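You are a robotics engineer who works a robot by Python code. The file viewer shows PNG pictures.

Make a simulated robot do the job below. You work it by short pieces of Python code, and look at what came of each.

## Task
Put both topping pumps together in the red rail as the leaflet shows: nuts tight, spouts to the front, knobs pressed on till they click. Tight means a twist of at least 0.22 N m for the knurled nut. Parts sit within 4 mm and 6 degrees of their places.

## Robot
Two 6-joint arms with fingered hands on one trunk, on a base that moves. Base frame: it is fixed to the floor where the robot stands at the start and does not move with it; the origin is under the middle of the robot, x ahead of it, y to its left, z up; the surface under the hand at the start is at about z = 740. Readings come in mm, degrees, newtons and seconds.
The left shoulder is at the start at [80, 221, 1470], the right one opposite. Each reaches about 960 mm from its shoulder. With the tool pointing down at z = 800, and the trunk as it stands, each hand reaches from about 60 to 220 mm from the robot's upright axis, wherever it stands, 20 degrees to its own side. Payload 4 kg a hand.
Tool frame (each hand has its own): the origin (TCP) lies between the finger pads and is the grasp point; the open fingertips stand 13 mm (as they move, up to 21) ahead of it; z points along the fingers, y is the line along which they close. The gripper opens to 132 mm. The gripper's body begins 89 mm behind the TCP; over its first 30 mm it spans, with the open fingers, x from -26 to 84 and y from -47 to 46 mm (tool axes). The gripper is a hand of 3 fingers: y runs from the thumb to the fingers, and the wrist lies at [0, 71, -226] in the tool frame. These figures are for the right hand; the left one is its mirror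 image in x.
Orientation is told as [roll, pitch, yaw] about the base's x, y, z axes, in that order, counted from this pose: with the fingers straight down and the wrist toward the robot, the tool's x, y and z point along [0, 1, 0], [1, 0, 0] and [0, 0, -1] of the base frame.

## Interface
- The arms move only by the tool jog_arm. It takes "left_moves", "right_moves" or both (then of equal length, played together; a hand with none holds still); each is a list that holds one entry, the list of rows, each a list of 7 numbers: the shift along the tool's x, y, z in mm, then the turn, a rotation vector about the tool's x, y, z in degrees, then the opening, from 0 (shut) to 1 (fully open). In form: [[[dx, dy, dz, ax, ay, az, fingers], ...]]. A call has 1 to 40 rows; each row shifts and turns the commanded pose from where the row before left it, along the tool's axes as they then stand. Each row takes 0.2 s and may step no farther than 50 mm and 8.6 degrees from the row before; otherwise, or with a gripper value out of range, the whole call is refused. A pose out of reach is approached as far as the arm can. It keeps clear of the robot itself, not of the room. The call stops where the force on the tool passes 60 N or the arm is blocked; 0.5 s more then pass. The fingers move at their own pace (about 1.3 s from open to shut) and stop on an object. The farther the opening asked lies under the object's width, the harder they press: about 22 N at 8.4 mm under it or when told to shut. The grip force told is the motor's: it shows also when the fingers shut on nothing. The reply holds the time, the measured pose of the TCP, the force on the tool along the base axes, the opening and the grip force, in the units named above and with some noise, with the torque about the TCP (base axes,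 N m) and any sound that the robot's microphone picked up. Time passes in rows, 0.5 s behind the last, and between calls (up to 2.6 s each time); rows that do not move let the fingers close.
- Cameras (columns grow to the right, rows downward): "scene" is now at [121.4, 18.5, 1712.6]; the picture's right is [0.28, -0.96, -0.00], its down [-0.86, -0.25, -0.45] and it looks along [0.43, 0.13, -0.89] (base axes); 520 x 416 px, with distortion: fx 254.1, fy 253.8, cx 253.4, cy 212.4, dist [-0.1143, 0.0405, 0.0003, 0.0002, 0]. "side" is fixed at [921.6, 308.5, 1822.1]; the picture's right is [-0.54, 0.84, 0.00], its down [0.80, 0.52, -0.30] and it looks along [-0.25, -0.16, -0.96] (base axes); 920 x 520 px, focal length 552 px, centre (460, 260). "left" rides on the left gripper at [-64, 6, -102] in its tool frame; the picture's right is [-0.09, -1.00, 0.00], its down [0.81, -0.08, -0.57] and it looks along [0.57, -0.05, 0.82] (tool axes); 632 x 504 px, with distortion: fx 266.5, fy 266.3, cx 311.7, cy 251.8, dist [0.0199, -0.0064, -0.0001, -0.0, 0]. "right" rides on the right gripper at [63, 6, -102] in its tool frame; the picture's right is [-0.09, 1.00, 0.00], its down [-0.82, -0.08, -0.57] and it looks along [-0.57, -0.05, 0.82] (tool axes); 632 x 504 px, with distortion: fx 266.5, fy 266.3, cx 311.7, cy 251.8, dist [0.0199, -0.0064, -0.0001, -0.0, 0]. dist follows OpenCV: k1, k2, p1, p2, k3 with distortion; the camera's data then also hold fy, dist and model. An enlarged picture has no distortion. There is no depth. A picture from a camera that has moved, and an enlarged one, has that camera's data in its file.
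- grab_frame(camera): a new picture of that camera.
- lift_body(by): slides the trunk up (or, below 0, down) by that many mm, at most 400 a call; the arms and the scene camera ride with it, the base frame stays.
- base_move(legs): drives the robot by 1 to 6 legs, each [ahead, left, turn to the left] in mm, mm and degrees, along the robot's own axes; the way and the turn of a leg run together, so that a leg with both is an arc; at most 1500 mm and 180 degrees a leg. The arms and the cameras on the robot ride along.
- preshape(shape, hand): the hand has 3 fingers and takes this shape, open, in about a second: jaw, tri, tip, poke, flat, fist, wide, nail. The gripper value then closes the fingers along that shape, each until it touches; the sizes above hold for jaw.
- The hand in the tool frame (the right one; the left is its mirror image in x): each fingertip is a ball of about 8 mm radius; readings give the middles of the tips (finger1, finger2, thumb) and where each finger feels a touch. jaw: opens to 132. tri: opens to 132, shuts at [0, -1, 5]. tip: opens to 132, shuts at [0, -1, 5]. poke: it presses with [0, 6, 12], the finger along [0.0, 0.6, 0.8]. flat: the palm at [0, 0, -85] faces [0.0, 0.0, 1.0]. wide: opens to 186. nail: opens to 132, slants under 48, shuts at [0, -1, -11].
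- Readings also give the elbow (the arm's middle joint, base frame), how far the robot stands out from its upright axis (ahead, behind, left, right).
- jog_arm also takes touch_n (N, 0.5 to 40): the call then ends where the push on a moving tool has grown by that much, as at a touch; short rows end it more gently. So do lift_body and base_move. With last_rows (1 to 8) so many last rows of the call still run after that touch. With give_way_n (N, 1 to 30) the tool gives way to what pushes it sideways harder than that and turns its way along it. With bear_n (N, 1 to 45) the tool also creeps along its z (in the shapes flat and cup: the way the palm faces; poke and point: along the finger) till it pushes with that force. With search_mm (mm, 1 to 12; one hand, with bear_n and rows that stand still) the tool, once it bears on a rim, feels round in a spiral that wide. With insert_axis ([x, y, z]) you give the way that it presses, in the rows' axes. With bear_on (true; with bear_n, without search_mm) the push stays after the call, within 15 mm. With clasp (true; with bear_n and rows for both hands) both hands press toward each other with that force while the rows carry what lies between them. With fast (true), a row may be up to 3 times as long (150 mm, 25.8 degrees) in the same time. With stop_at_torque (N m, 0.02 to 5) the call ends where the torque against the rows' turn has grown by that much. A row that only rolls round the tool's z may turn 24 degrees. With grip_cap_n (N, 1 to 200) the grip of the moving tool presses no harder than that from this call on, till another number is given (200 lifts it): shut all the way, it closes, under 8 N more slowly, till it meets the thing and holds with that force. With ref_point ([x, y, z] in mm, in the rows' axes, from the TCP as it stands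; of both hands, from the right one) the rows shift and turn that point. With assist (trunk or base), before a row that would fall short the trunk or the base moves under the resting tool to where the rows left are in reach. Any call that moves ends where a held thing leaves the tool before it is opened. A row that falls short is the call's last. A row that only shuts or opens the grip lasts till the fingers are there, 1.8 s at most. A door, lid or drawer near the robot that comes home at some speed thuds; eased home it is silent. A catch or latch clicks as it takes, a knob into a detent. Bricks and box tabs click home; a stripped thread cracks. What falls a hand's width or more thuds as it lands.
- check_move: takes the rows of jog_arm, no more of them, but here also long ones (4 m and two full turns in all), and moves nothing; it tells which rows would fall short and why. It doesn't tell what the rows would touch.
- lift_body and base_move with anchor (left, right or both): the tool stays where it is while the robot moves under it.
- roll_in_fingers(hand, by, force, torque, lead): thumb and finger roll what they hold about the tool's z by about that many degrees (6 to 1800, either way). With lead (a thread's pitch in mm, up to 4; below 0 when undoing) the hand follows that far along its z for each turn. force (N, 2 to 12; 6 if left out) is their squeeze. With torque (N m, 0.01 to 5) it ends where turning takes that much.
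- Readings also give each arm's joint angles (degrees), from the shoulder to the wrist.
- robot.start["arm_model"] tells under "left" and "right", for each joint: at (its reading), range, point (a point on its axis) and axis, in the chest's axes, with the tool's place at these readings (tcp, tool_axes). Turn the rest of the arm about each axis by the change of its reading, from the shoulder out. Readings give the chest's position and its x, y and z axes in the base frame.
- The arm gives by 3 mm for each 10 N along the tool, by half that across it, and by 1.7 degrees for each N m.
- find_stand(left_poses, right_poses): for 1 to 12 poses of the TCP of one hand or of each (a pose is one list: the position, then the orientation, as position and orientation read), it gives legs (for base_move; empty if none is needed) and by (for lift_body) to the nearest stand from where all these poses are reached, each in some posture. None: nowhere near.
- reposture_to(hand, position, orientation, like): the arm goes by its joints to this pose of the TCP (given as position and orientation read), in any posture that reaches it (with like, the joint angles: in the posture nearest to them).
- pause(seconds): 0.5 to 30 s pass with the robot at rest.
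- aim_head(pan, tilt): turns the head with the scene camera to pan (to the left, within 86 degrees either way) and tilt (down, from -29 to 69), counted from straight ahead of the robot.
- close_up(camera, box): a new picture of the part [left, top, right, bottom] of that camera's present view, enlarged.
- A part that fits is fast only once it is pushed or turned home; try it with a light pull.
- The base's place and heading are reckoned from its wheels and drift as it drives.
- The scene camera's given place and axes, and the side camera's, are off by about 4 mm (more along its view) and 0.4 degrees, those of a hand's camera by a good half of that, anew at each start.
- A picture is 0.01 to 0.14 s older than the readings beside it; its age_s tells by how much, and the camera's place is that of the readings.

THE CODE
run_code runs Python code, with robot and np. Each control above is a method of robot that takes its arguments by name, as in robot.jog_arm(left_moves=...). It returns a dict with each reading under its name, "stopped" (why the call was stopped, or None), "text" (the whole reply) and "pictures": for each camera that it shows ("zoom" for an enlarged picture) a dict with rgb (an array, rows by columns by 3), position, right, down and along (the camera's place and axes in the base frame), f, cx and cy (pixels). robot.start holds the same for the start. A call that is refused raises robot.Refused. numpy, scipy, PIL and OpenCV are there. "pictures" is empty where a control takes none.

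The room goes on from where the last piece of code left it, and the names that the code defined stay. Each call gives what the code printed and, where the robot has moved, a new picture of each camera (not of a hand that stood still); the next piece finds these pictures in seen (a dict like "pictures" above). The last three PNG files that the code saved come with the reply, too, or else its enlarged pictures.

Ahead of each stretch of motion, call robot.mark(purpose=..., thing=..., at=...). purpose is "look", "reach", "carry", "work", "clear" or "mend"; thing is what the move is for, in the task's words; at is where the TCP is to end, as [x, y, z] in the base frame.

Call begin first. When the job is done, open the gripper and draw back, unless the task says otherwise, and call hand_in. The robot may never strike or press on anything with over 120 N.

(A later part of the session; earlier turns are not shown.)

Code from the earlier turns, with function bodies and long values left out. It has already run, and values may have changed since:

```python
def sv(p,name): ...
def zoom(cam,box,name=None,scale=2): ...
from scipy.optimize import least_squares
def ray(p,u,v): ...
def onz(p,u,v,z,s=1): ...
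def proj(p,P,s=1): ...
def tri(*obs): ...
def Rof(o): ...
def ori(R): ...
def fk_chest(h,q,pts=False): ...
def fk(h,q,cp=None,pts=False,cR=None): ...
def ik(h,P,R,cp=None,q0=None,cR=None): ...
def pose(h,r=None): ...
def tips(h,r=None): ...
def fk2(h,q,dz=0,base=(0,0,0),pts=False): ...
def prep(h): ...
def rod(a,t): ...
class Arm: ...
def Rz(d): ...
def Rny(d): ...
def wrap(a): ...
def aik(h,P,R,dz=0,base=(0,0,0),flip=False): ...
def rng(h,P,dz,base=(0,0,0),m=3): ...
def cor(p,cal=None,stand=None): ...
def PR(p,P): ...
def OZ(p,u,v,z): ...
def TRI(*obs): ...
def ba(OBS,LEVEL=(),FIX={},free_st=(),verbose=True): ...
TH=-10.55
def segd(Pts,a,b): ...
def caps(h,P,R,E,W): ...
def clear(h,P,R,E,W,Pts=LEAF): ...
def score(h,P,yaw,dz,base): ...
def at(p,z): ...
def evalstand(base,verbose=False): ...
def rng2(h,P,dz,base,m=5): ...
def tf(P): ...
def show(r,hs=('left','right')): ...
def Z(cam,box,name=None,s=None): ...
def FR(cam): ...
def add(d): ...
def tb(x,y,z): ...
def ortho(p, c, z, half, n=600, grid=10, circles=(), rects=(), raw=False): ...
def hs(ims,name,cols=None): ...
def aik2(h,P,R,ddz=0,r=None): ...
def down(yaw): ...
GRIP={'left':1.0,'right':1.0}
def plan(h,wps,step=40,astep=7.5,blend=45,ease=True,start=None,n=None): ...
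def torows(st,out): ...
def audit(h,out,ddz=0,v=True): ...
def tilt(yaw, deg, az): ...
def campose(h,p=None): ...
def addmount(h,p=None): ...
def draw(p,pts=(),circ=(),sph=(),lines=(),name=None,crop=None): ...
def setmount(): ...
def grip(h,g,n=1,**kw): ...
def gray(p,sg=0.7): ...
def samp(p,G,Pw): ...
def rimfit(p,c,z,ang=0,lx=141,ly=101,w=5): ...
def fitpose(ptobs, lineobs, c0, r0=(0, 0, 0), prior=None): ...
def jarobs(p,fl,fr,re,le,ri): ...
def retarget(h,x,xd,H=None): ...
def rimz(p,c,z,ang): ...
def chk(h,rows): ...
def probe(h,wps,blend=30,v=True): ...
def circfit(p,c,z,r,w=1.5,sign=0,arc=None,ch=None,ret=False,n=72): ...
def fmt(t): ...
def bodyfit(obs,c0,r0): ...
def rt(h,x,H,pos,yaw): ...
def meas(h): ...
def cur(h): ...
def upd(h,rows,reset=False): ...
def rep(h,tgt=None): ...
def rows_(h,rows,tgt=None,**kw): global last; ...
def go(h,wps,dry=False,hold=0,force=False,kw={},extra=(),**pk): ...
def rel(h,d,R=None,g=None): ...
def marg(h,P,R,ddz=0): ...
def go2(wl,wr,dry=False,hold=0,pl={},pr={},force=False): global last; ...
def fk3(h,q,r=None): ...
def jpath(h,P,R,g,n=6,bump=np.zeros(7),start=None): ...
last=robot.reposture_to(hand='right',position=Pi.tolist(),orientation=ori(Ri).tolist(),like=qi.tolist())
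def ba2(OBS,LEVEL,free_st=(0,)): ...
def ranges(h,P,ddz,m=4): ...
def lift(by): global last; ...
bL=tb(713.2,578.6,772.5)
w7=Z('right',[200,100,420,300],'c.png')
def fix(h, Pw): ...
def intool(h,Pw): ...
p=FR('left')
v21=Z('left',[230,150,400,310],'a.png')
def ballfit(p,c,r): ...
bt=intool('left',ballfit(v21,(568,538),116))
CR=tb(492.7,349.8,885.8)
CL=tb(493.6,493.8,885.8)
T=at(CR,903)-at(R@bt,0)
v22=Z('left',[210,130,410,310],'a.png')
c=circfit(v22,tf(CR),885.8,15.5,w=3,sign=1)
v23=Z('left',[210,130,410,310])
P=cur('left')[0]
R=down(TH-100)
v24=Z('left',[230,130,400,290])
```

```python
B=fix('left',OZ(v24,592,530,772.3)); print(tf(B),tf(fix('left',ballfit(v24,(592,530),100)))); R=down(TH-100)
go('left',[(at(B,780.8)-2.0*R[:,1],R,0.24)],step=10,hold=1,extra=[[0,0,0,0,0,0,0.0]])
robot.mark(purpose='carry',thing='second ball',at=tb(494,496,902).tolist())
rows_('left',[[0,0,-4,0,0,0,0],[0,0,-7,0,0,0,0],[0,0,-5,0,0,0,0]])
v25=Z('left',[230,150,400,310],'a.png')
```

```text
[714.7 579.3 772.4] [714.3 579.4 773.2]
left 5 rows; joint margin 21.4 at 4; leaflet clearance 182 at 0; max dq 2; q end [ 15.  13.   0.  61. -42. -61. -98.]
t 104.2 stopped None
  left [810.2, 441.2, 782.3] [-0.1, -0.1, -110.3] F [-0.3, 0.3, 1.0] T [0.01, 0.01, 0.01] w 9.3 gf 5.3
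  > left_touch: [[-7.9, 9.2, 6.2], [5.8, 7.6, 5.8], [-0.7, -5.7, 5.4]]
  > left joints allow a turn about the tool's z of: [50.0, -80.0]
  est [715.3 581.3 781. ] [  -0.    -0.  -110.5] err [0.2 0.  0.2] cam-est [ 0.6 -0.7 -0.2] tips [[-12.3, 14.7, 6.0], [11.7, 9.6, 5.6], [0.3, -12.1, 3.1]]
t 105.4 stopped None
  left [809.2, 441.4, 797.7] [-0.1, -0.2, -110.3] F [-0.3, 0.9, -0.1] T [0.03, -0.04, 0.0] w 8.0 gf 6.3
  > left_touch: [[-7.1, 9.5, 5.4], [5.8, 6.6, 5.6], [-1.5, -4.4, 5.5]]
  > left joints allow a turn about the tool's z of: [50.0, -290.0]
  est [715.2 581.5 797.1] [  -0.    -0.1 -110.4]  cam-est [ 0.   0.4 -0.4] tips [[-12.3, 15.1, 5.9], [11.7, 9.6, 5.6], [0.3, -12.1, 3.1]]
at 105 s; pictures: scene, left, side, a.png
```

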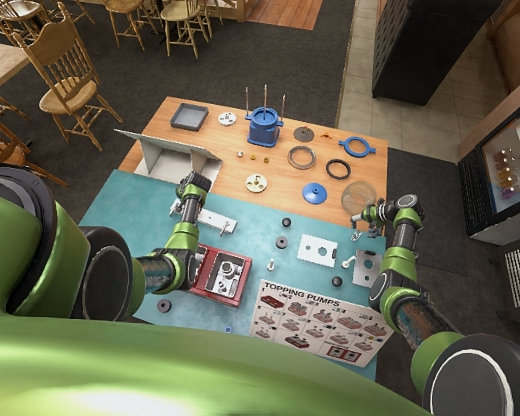

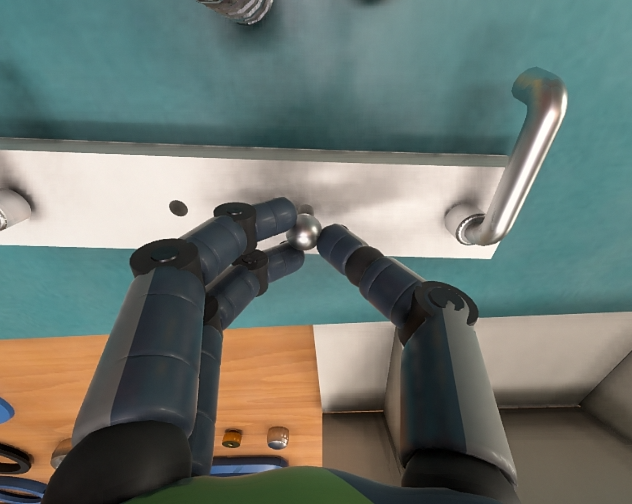

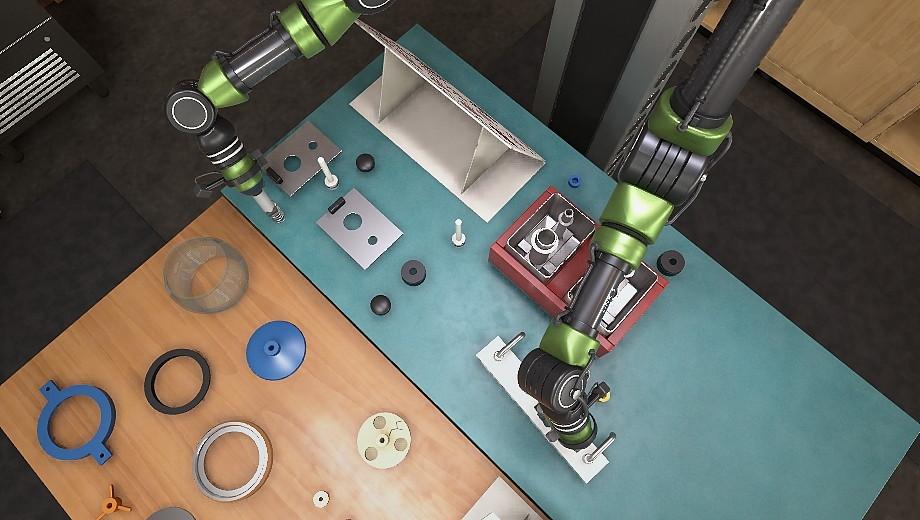

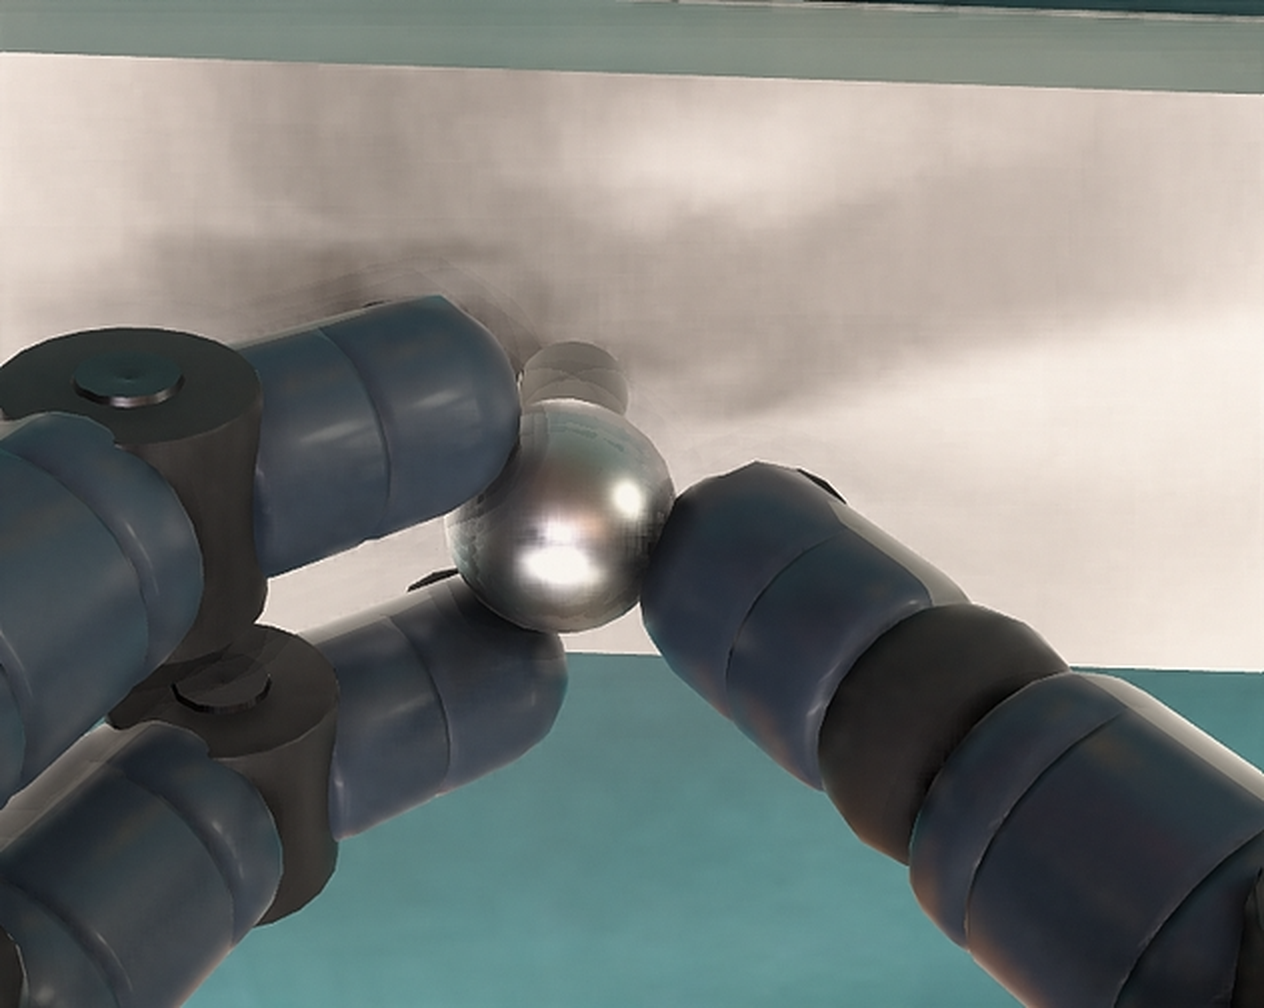

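```python
bt=intool('left',ballfit(v25,(562,515),116)); print(bt)
R=down(TH-95); T=at(CL,902.5)-at(R@bt,0); P=cur('left')[0]
go('left',[(at(P,895)+tb(-25,-10,0),None),(at(T,925)+tb(28,8,0),R),(T,R)],blend=40,step=35)
v26=Z('left',[210,130,410,310],'a.png')
c=circfit(v26,tf(CL),885.8,15.5,w=3,sign=1); b=tf(campose('left')[0]+campose('left')[1]@bt); print(fmt(c),'ball',b)
```

```text
[-1.5  3.   8.6]
left 11 rows; joint margin 26.6 at 9; leaflet clearance 180 at 10; max dq 9; q end [   8.  -27.    0.  120.  -39.  -84. -102.]
t 108.2 stopped None
  left [579.7, 398.2, 901.8] [0.2, 0.3, -105.9] F [0.8, -0.7, 0.3] T [-0.02, 0.0, 0.01] w 8.0 gf 6.8
  > left_touch: [[-8.3, 10.9, 6.9], [6.2, 5.6, 7.0], [-0.8, -5.2, 6.2]]
  > left joints allow a turn about the tool's z of: [20.0, -40.0]
  est [496.4 496.9 902. ] [   0.1    0.2 -105.8] err [ 1.   0.2 -0.5] cam-est [ 0.2 -0.5 -0.3] tips [[-12.0, 13.7, 5.3], [12.3, 7.5, 5.4], [0.1, -11.4, 3.1]]
(493.5, 493.3) r 15.88 n 28 ball [494.8 493.5 893.1]
at 108 s; pictures: scene, left, side, a.png
```

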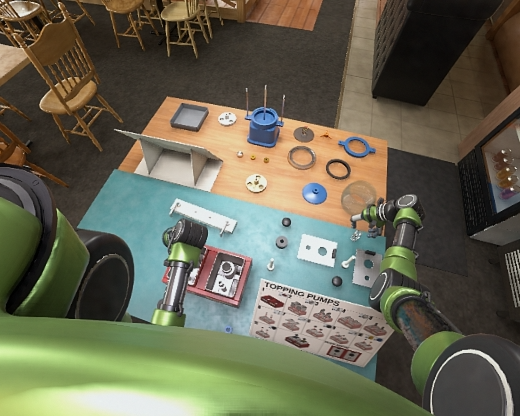

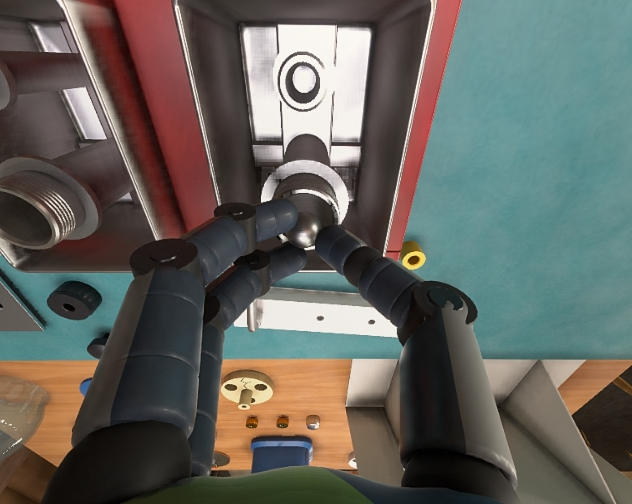

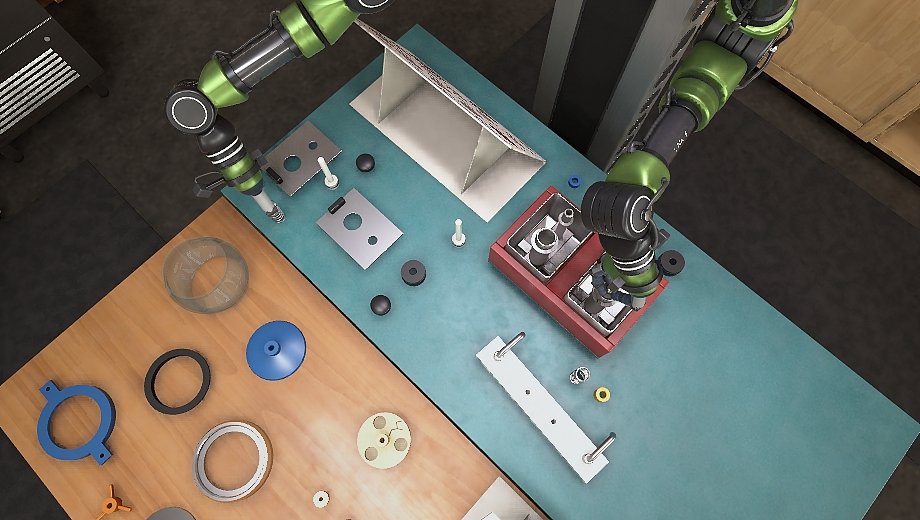

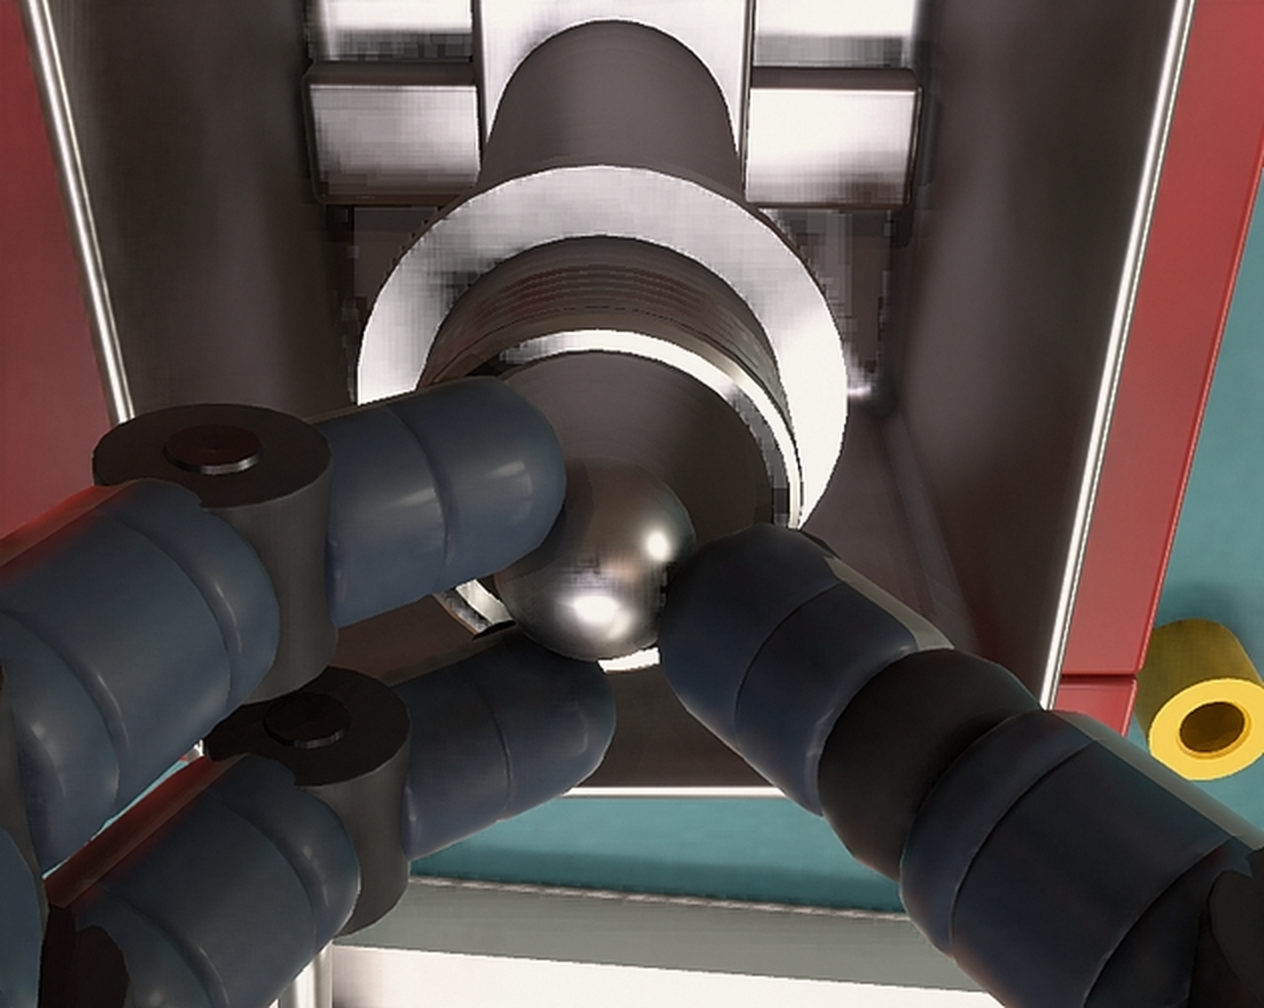

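```python
grip('left',0.24)
sL=tb(617.1,559.7,800); sR=tb(790.2,-107.4,801)
robot.mark(purpose='reach',thing='spring',at=at(sL,795).tolist())
P=cur('left')[0]; R=down(TH-95)
go('left',[(at(P,922)+tb(15,5,0),None),(tb(605,552,905),R,0.32),(at(sL,828)-2*R[:,1],R,0.34)],blend=35,step=35)
v27=Z('left',[210,100,410,290],'a.png'); s25=Z('side',[490,170,700,360],'b.png')
```

```text
t 109.3 stopped None
  left [579.6, 398.1, 901.9] [0.1, 0.2, -105.9] F [0.1, -0.1, -0.3] T [-0.05, -0.02, 0.01] w 31.7 gf 0.0
  > left joints allow a turn about the tool's z of: [20.0, -40.0]
  > heard: thud
  est [496.5 496.9 901.9] [   0.1    0.2 -105.9]  cam-est [ 0.  -0.6 -0.2] tips [[-11.9, 23.9, 4.4], [12.0, 23.4, 4.9], [0.0, -24.4, 3.9]]
left 8 rows; joint margin 26.1 at 0; leaflet clearance 187 at 7; max dq 6; q end [  16.   -5.    0.   90.  -39.  -73. -103.]
t 111.5 stopped None
  left [707.8, 440.0, 827.8] [-0.1, 0.0, -105.6] F [0.2, 0.2, 0.6] T [-0.01, 0.0, 0.03] w 42.6 gf 0.1
  > left joints allow a turn about the tool's z of: [50.0, -80.0]
  est [615.9 562.1 827.9] [  -0.1    0.  -105.6] err [-1.3  0.4 -0.1] cam-est [-0.5  0.3 -0.1] tips [[-12.2, 30.5, 6.4], [12.3, 29.9, 5.0], [0.5, -30.9, 4.7]]
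at 112 s; pictures: scene, left, side, a.png, b.png
```

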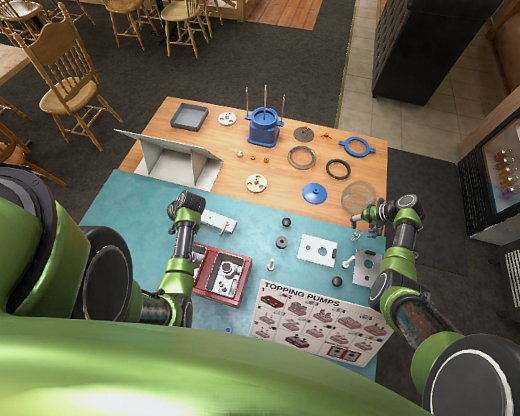

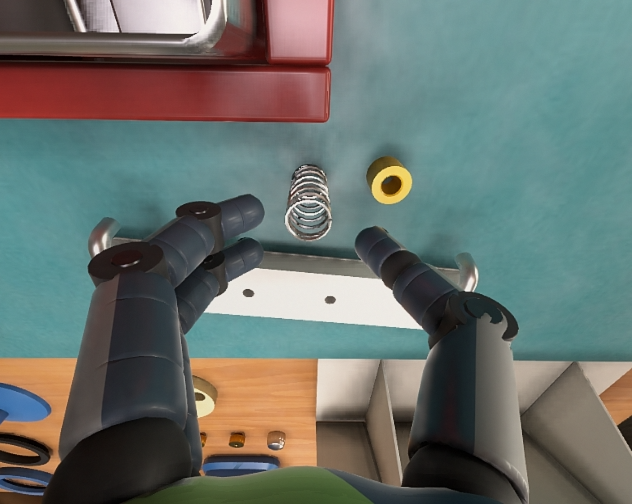

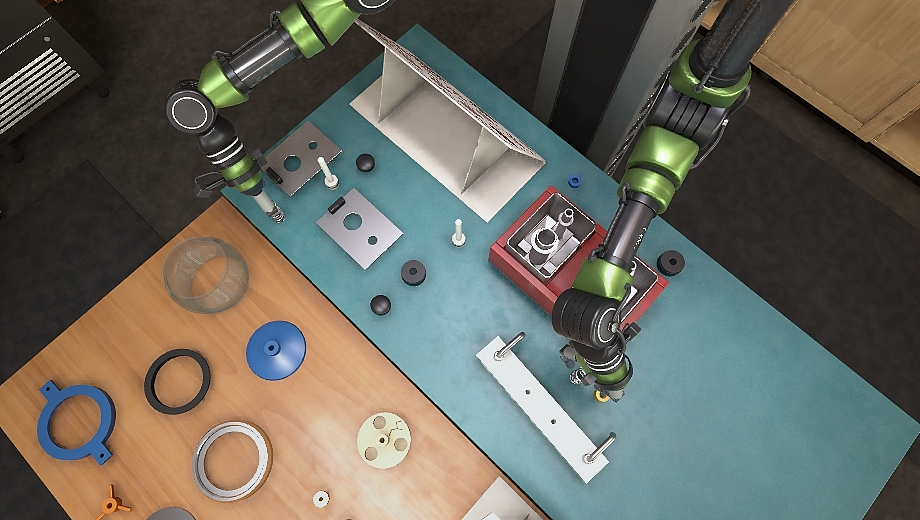

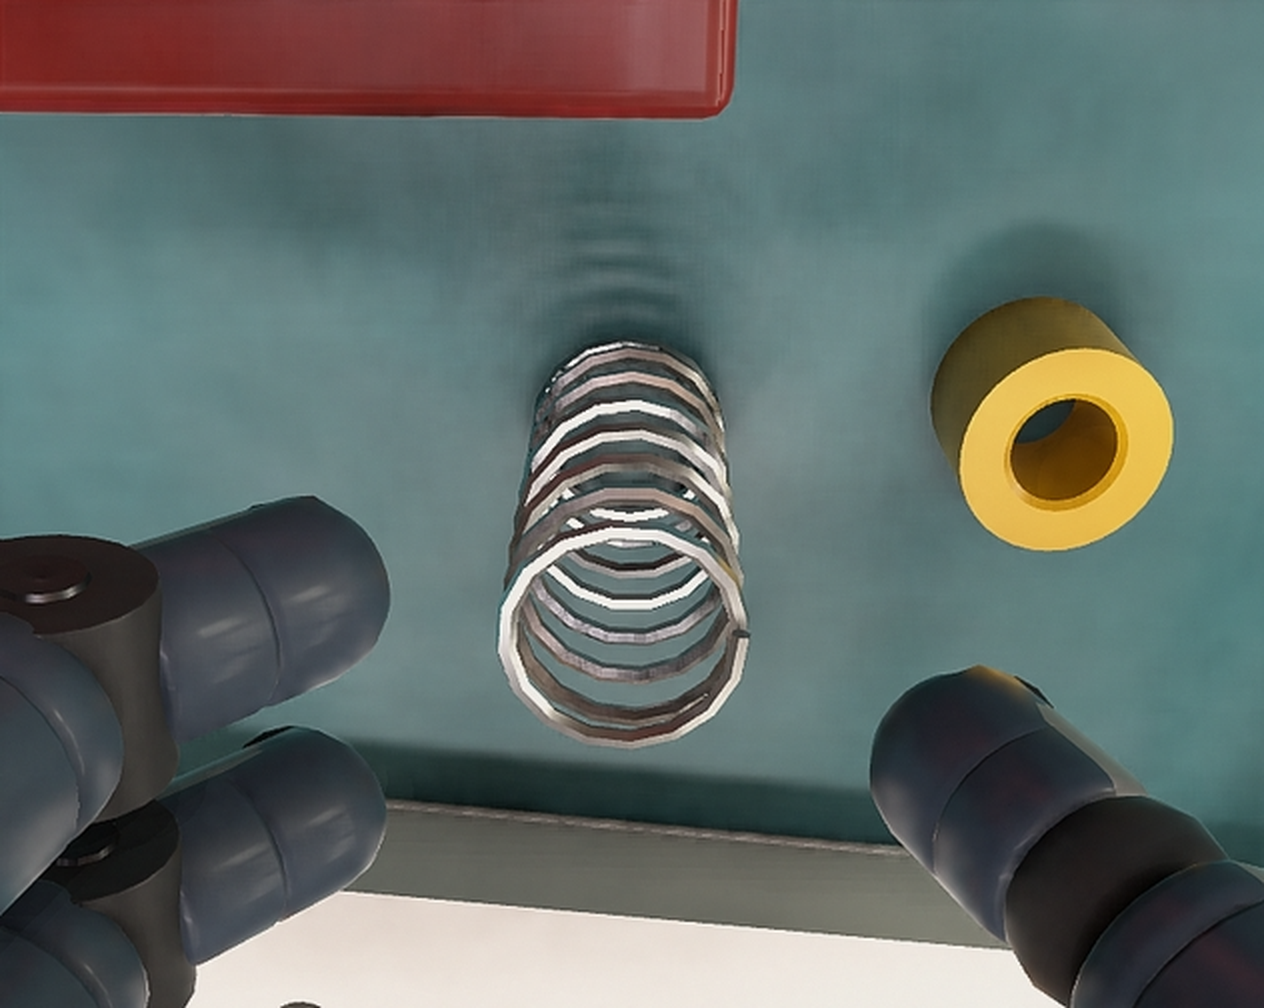

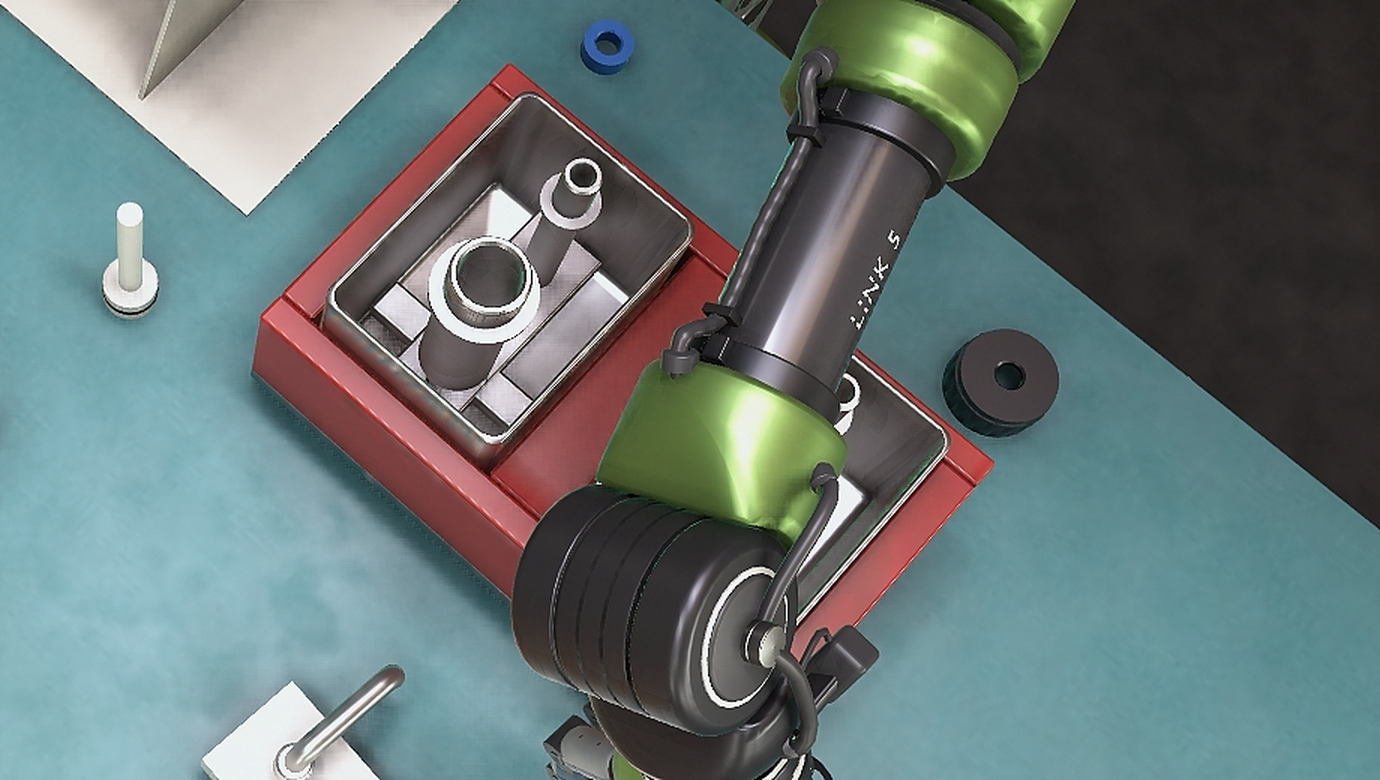

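```python
def ringfit(p,uvs,z,r=None):
    pts=np.array([tf(OZ(p,u,v,z))[:2] for u,v in uvs])
    f=least_squares(lambda x:np.linalg.norm(pts-x[:2],axis=1)-(x[2] if r is None else r),np.r_[pts.mean(0),12]); return f.x
print('L top',ringfit(v27,[(498,645),(750,634),(630,524),(625,748),(535,562),(715,715),(540,718),(715,556)],800))
print('L bottom',ringfit(v27,[(535,415),(724,420),(630,341),(565,366),(695,366)],743))
print('R top',ringfit(w7,[(505,490),(747,495),(625,378),(630,603),(540,408),(712,570),(545,575),(712,412)],800))
print('R bottom',ringfit(w7,[(540,305),(720,305),(630,232),(570,254),(690,254)],743))
for h in('left','right'): print(h,tf(campose(h)[0]-cur(h)[0]))
print('yellow',fmt(circfit(v27,(612,614.4),761.5,13,w=2)),fmt(circfit(v27,(612,614.4),761.5,7,w=1)))
```

```text
L top [618.2 561.7  13.2]
L bottom [617.3 561.8  13.2]
R top [ 789.4 -107.2   13.3]
R bottom [ 790.2 -107.4   13.2]
left [-0.5  0.3 -0.1]
right [0.7 1.2 0.3]
yellow (612.2, 616.2) r 13.06 n 72 (611.8, 615.9) r 6.56 n 72
at 112 s; pictures: none, as the robot has not moved
```

```python
def rows2(rl,rr,**kw):
    global last
    last=robot.jog_arm(left_moves=[rl],right_moves=[rr],**kw)
    for h,rw in(('left',rl),('right',rr)): GRIP[h]=rw[-1][6]; upd(h,rw); rep(h)
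Rl=down(TH-95); Rr=down(TH-100)
SL=fix('left',tb(617.5,561.8,0)); SR=fix('right',tb(790.0,-107.3,0))
go2([(at(SL,794.5)-2*Rl[:,1],Rl,0.33)],[(at(SR,794.5)-2*Rr[:,1],Rr,0.33)],pl=dict(step=13),pr=dict(step=13))
v28=Z('left',[210,100,410,290]); w8=Z('right',[210,100,410,290])
hs([draw(v28).resize((632,504)),draw(w8).resize((632,504))],'a.png')
```

```text
left 5 rows; joint margin 43.0 at 0; leaflet clearance 184 at 4; max dq 2; q end [ 16.  -3.   0.  82. -40. -68. -99.]
right 5 rows; joint margin 6.5 at 4; leaflet clearance 101 at 0; max dq 4; q end [ 15.  28.   0.  39.  41. -76.  71.]
t 113.0 stopped None
  left [712.0, 442.1, 793.8] [-0.1, 0.0, -105.6] F [0.0, 0.8, -0.5] T [-0.02, -0.03, 0.01] w 42.6 gf 0.0
  > left joints allow a turn about the tool's z of: [50.0, -290.0]
  > right joints allow a turn about the tool's z of: [80.0, -20.0]
  est [618.4 563.8 794.3] [  -0.     0.  -105.6] err [ 0.2  0.3 -0.2] cam-est [ 0.4  0.4 -0.2] tips [[-12.2, 30.5, 6.4], [12.3, 29.9, 5.0], [0.5, -30.9, 4.7]]
t 113.0 stopped None
  right [756.4, -248.0, 794.6] [0.0, 0.2, -110.4] F [0.1, 1.0, 0.3] T [0.0, 0.0, 0.02] w 43.4 gf 0.0
  > left joints allow a turn about the tool's z of: [50.0, -290.0]
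  > right joints allow a turn about the tool's z of: [80.0, -20.0]
  est [ 789.3 -106.1  794.5] [  -0.     0.1 -110.5] err [-0.3  0.5 -0. ] cam-est [-1.   1.5 -0.2] tips [[11.5, 30.3, 5.4], [-12.1, 30.2, 5.1], [-0.5, -30.9, 3.7]]
at 113 s; pictures: scene, right, left, side, a.png
```

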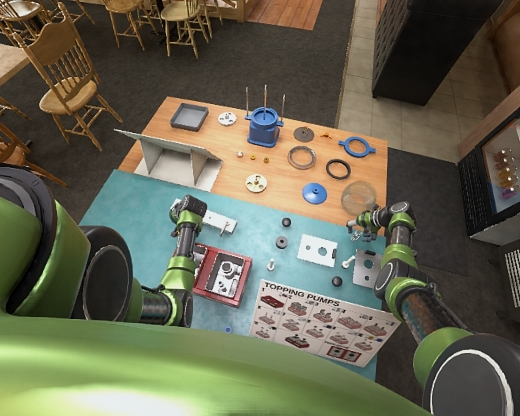

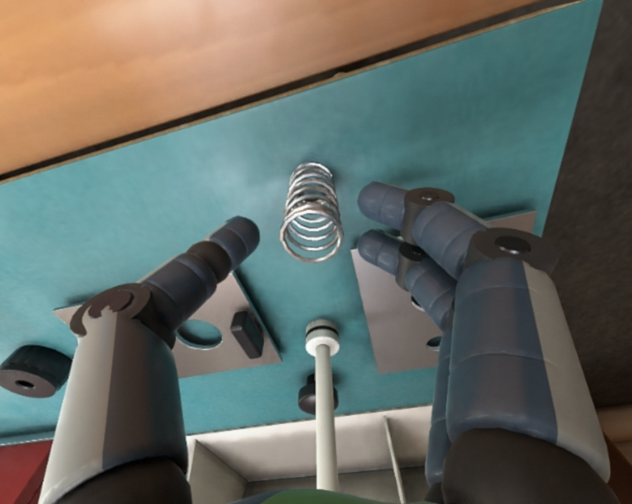

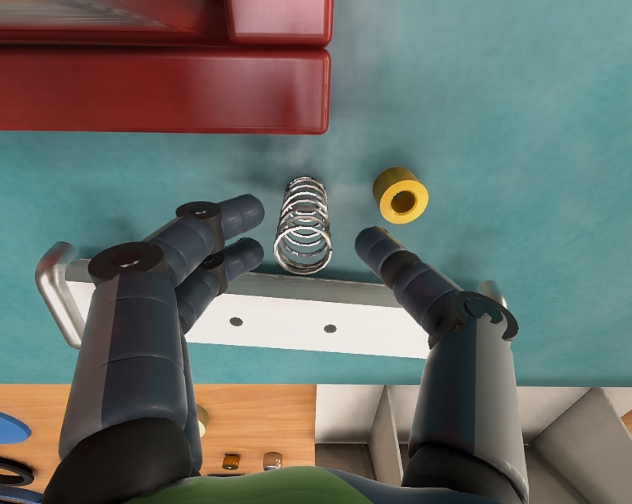

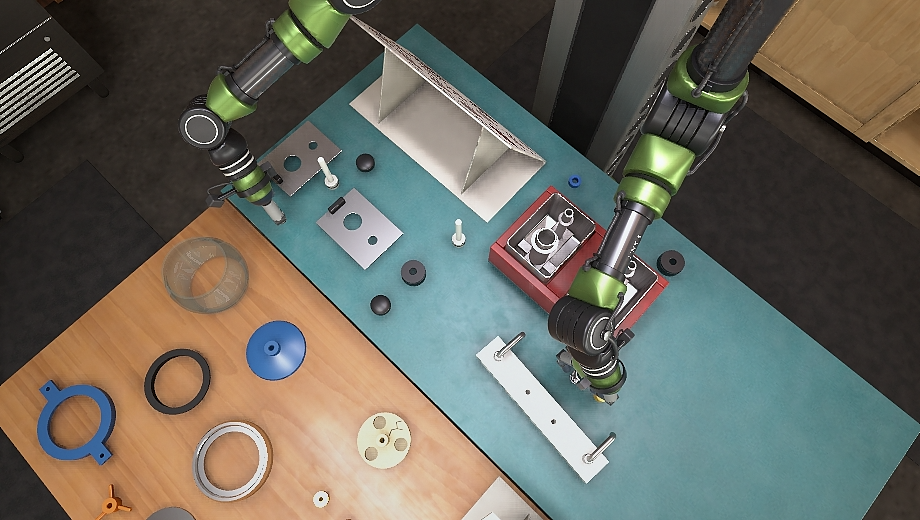

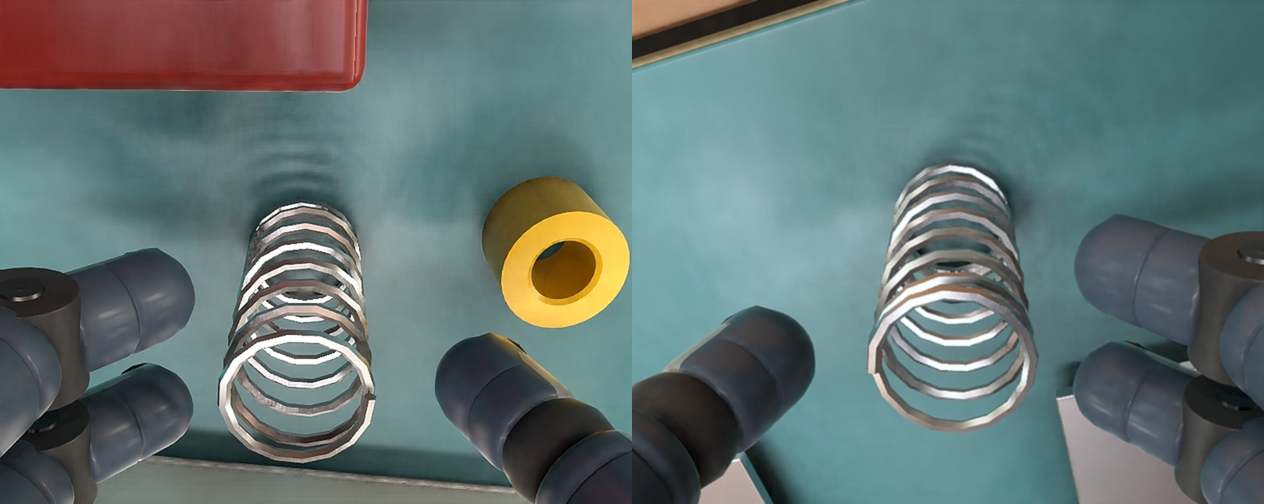

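```python
def ring2(p,uvs,z,r=None): return ringfit(p,[(2*u,2*v) for u,v in uvs],z,r)
lt=ring2(v28,[(219,403),(376,397),(302,334),(300,463),(242,355),(353,443),(243,445),(356,353)],800.5); lb=ring2(v28,[(250,245),(361,248),(304,202),(267,216),(343,216)],743)
rt_=ring2(w8,[(868-632,370),(1039-632,360),(955-632,284),(957-632,433),(892-632,305),(1013-632,412),(895-632,413),(1014-632,306)],800.5); rb=ring2(w8,[(894-632,210),(1011-632,210),(952-632,164),(914-632,178),(992-632,178)],743)
print(lt,lb,rt_,rb)
print('left',intool('left',tb(lt[0],lt[1],800.5)),intool('left',tb(lb[0],lb[1],743)))
print('right',intool('right',tb(rt_[0],rt_[1],800.5)),intool('right',tb(rb[0],rb[1],743)))
```

```text
[618.4 561.3  13.1] [617.4 561.6  13.1] [ 790.8 -106.7   13.4] [ 791.1 -106.6   13.2]
left [-0.   2.9 -6.3] [-1.1  2.8 51.2]
right [ 2.7  1.7 -6.2] [ 3.1  1.8 51.3]
at 113 s; pictures: none, as the robot has not moved
```

```python
z6=[0]*6
rows2([[-0.5,0.8,0,0,0,0,0.33],z6+[0.33],z6+[0.33],z6+[0]],[[2.7,-0.3,0,0,0,0,0.33],z6+[0.33],z6+[0.33],z6+[0]],grip_cap_n=7)
robot.mark(purpose='carry',thing='springs',at=tb(494,496,902).tolist())
up=[[0,0,-4,0,0,0,0],[0,0,-8,0,0,0,0],[0,0,-6,0,0,0,0]]
rows2(up,up)
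v29=Z('left',[210,100,410,290],'a.png'); w9=Z('right',[210,100,410,290],'b.png')
```

```text
t 115.3 stopped None
  left [710.8, 440.7, 792.9] [-0.1, 0.0, -105.6] F [-0.1, 0.9, -0.1] T [-0.04, -0.03, -0.01] w 15.8 gf 7.5
  > left_touch: [[-7.3, 13.4, 6.1], [8.0, 14.0, 6.2], [-0.6, -9.3, 3.2]]
  > right_touch: [[7.6, 14.6, 5.4], [-9.3, 14.9, 4.6], [-1.4, -10.0, 4.5]]
  > left joints allow a turn about the tool's z of: [50.0, -290.0]
  > right joints allow a turn about the tool's z of: [80.0, -20.0]
  est [618.  563.3 793.9] [  -0.     0.  -105.6]  cam-est [ 0.5  0.9 -1.1] tips [[-11.4, 16.9, 6.1], [12.2, 18.7, 4.9], [0.5, -16.1, 4.0]]
t 115.3 stopped None
  right [759.6, -250.9, 794.4] [0.0, 0.2, -110.5] F [-0.5, 0.8, 0.2] T [0.0, 0.0, 0.0] w 18.9 gf 6.9
  > left_touch: [[-7.3, 13.4, 6.1], [8.0, 14.0, 6.2], [-0.6, -9.3, 3.2]]
  > right_touch: [[7.6, 14.6, 5.4], [-9.3, 14.9, 4.6], [-1.4, -10.0, 4.5]]
  > left joints allow a turn about the tool's z of: [50.0, -290.0]
  > right joints allow a turn about the tool's z of: [80.0, -20.0]
  est [ 792.1 -106.4  794.4] [  -0.     0.1 -110.5]  cam-est [-0.4  0.6 -0.6] tips [[12.0, 18.4, 4.5], [-12.3, 18.8, 4.9], [-0.4, -16.7, 3.8]]
t 116.5 stopped None
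  left [711.8, 441.2, 812.2] [-0.1, 0.0, -105.6] F [0.8, 0.0, -0.6] T [0.0, -0.01, -0.01] w 15.8 gf 7.3
  > left_touch: [[-8.2, 12.7, 6.2], [7.3, 13.8, 4.8], [-1.2, -9.3, 3.9]]
  > right_touch: [[6.8, 13.6, 4.1], [-8.7, 14.9, 4.7], [-1.2, -9.9, 3.8]]
  > left joints allow a turn about the tool's z of: [50.0, -90.0]
  > right joints allow a turn about the tool's z of: [80.0, -30.0]
  est [618.3 563.3 812. ] [  -0.1    0.  -105.6]  cam-est [ 0.8 -0.4  0. ] tips [[-11.4, 16.9, 6.1], [12.2, 18.7, 4.9], [0.5, -16.1, 4.0]]
t 116.5 stopped None
  right [758.2, -249.9, 813.3] [0.0, 0.2, -110.5] F [-0.4, 0.7, -0.6] T [-0.02, 0.01, 0.01] w 18.7 gf 7.3
  > left_touch: [[-8.2, 12.7, 6.2], [7.3, 13.8, 4.8], [-1.2, -9.3, 3.9]]
  > right_touch: [[6.8, 13.6, 4.1], [-8.7, 14.9, 4.7], [-1.2, -9.9, 3.8]]
  > left joints allow a turn about the tool's z of: [50.0, -90.0]
  > right joints allow a turn about the tool's z of: [80.0, -30.0]
  est [ 792.  -106.3  812.5] [  -0.     0.1 -110.5]  cam-est [0.5 0.9 0.1] tips [[11.5, 17.7, 5.2], [-12.3, 18.8, 4.9], [-0.4, -16.7, 3.8]]
at 116 s; pictures: scene, right, left, side, a.png, b.png
```

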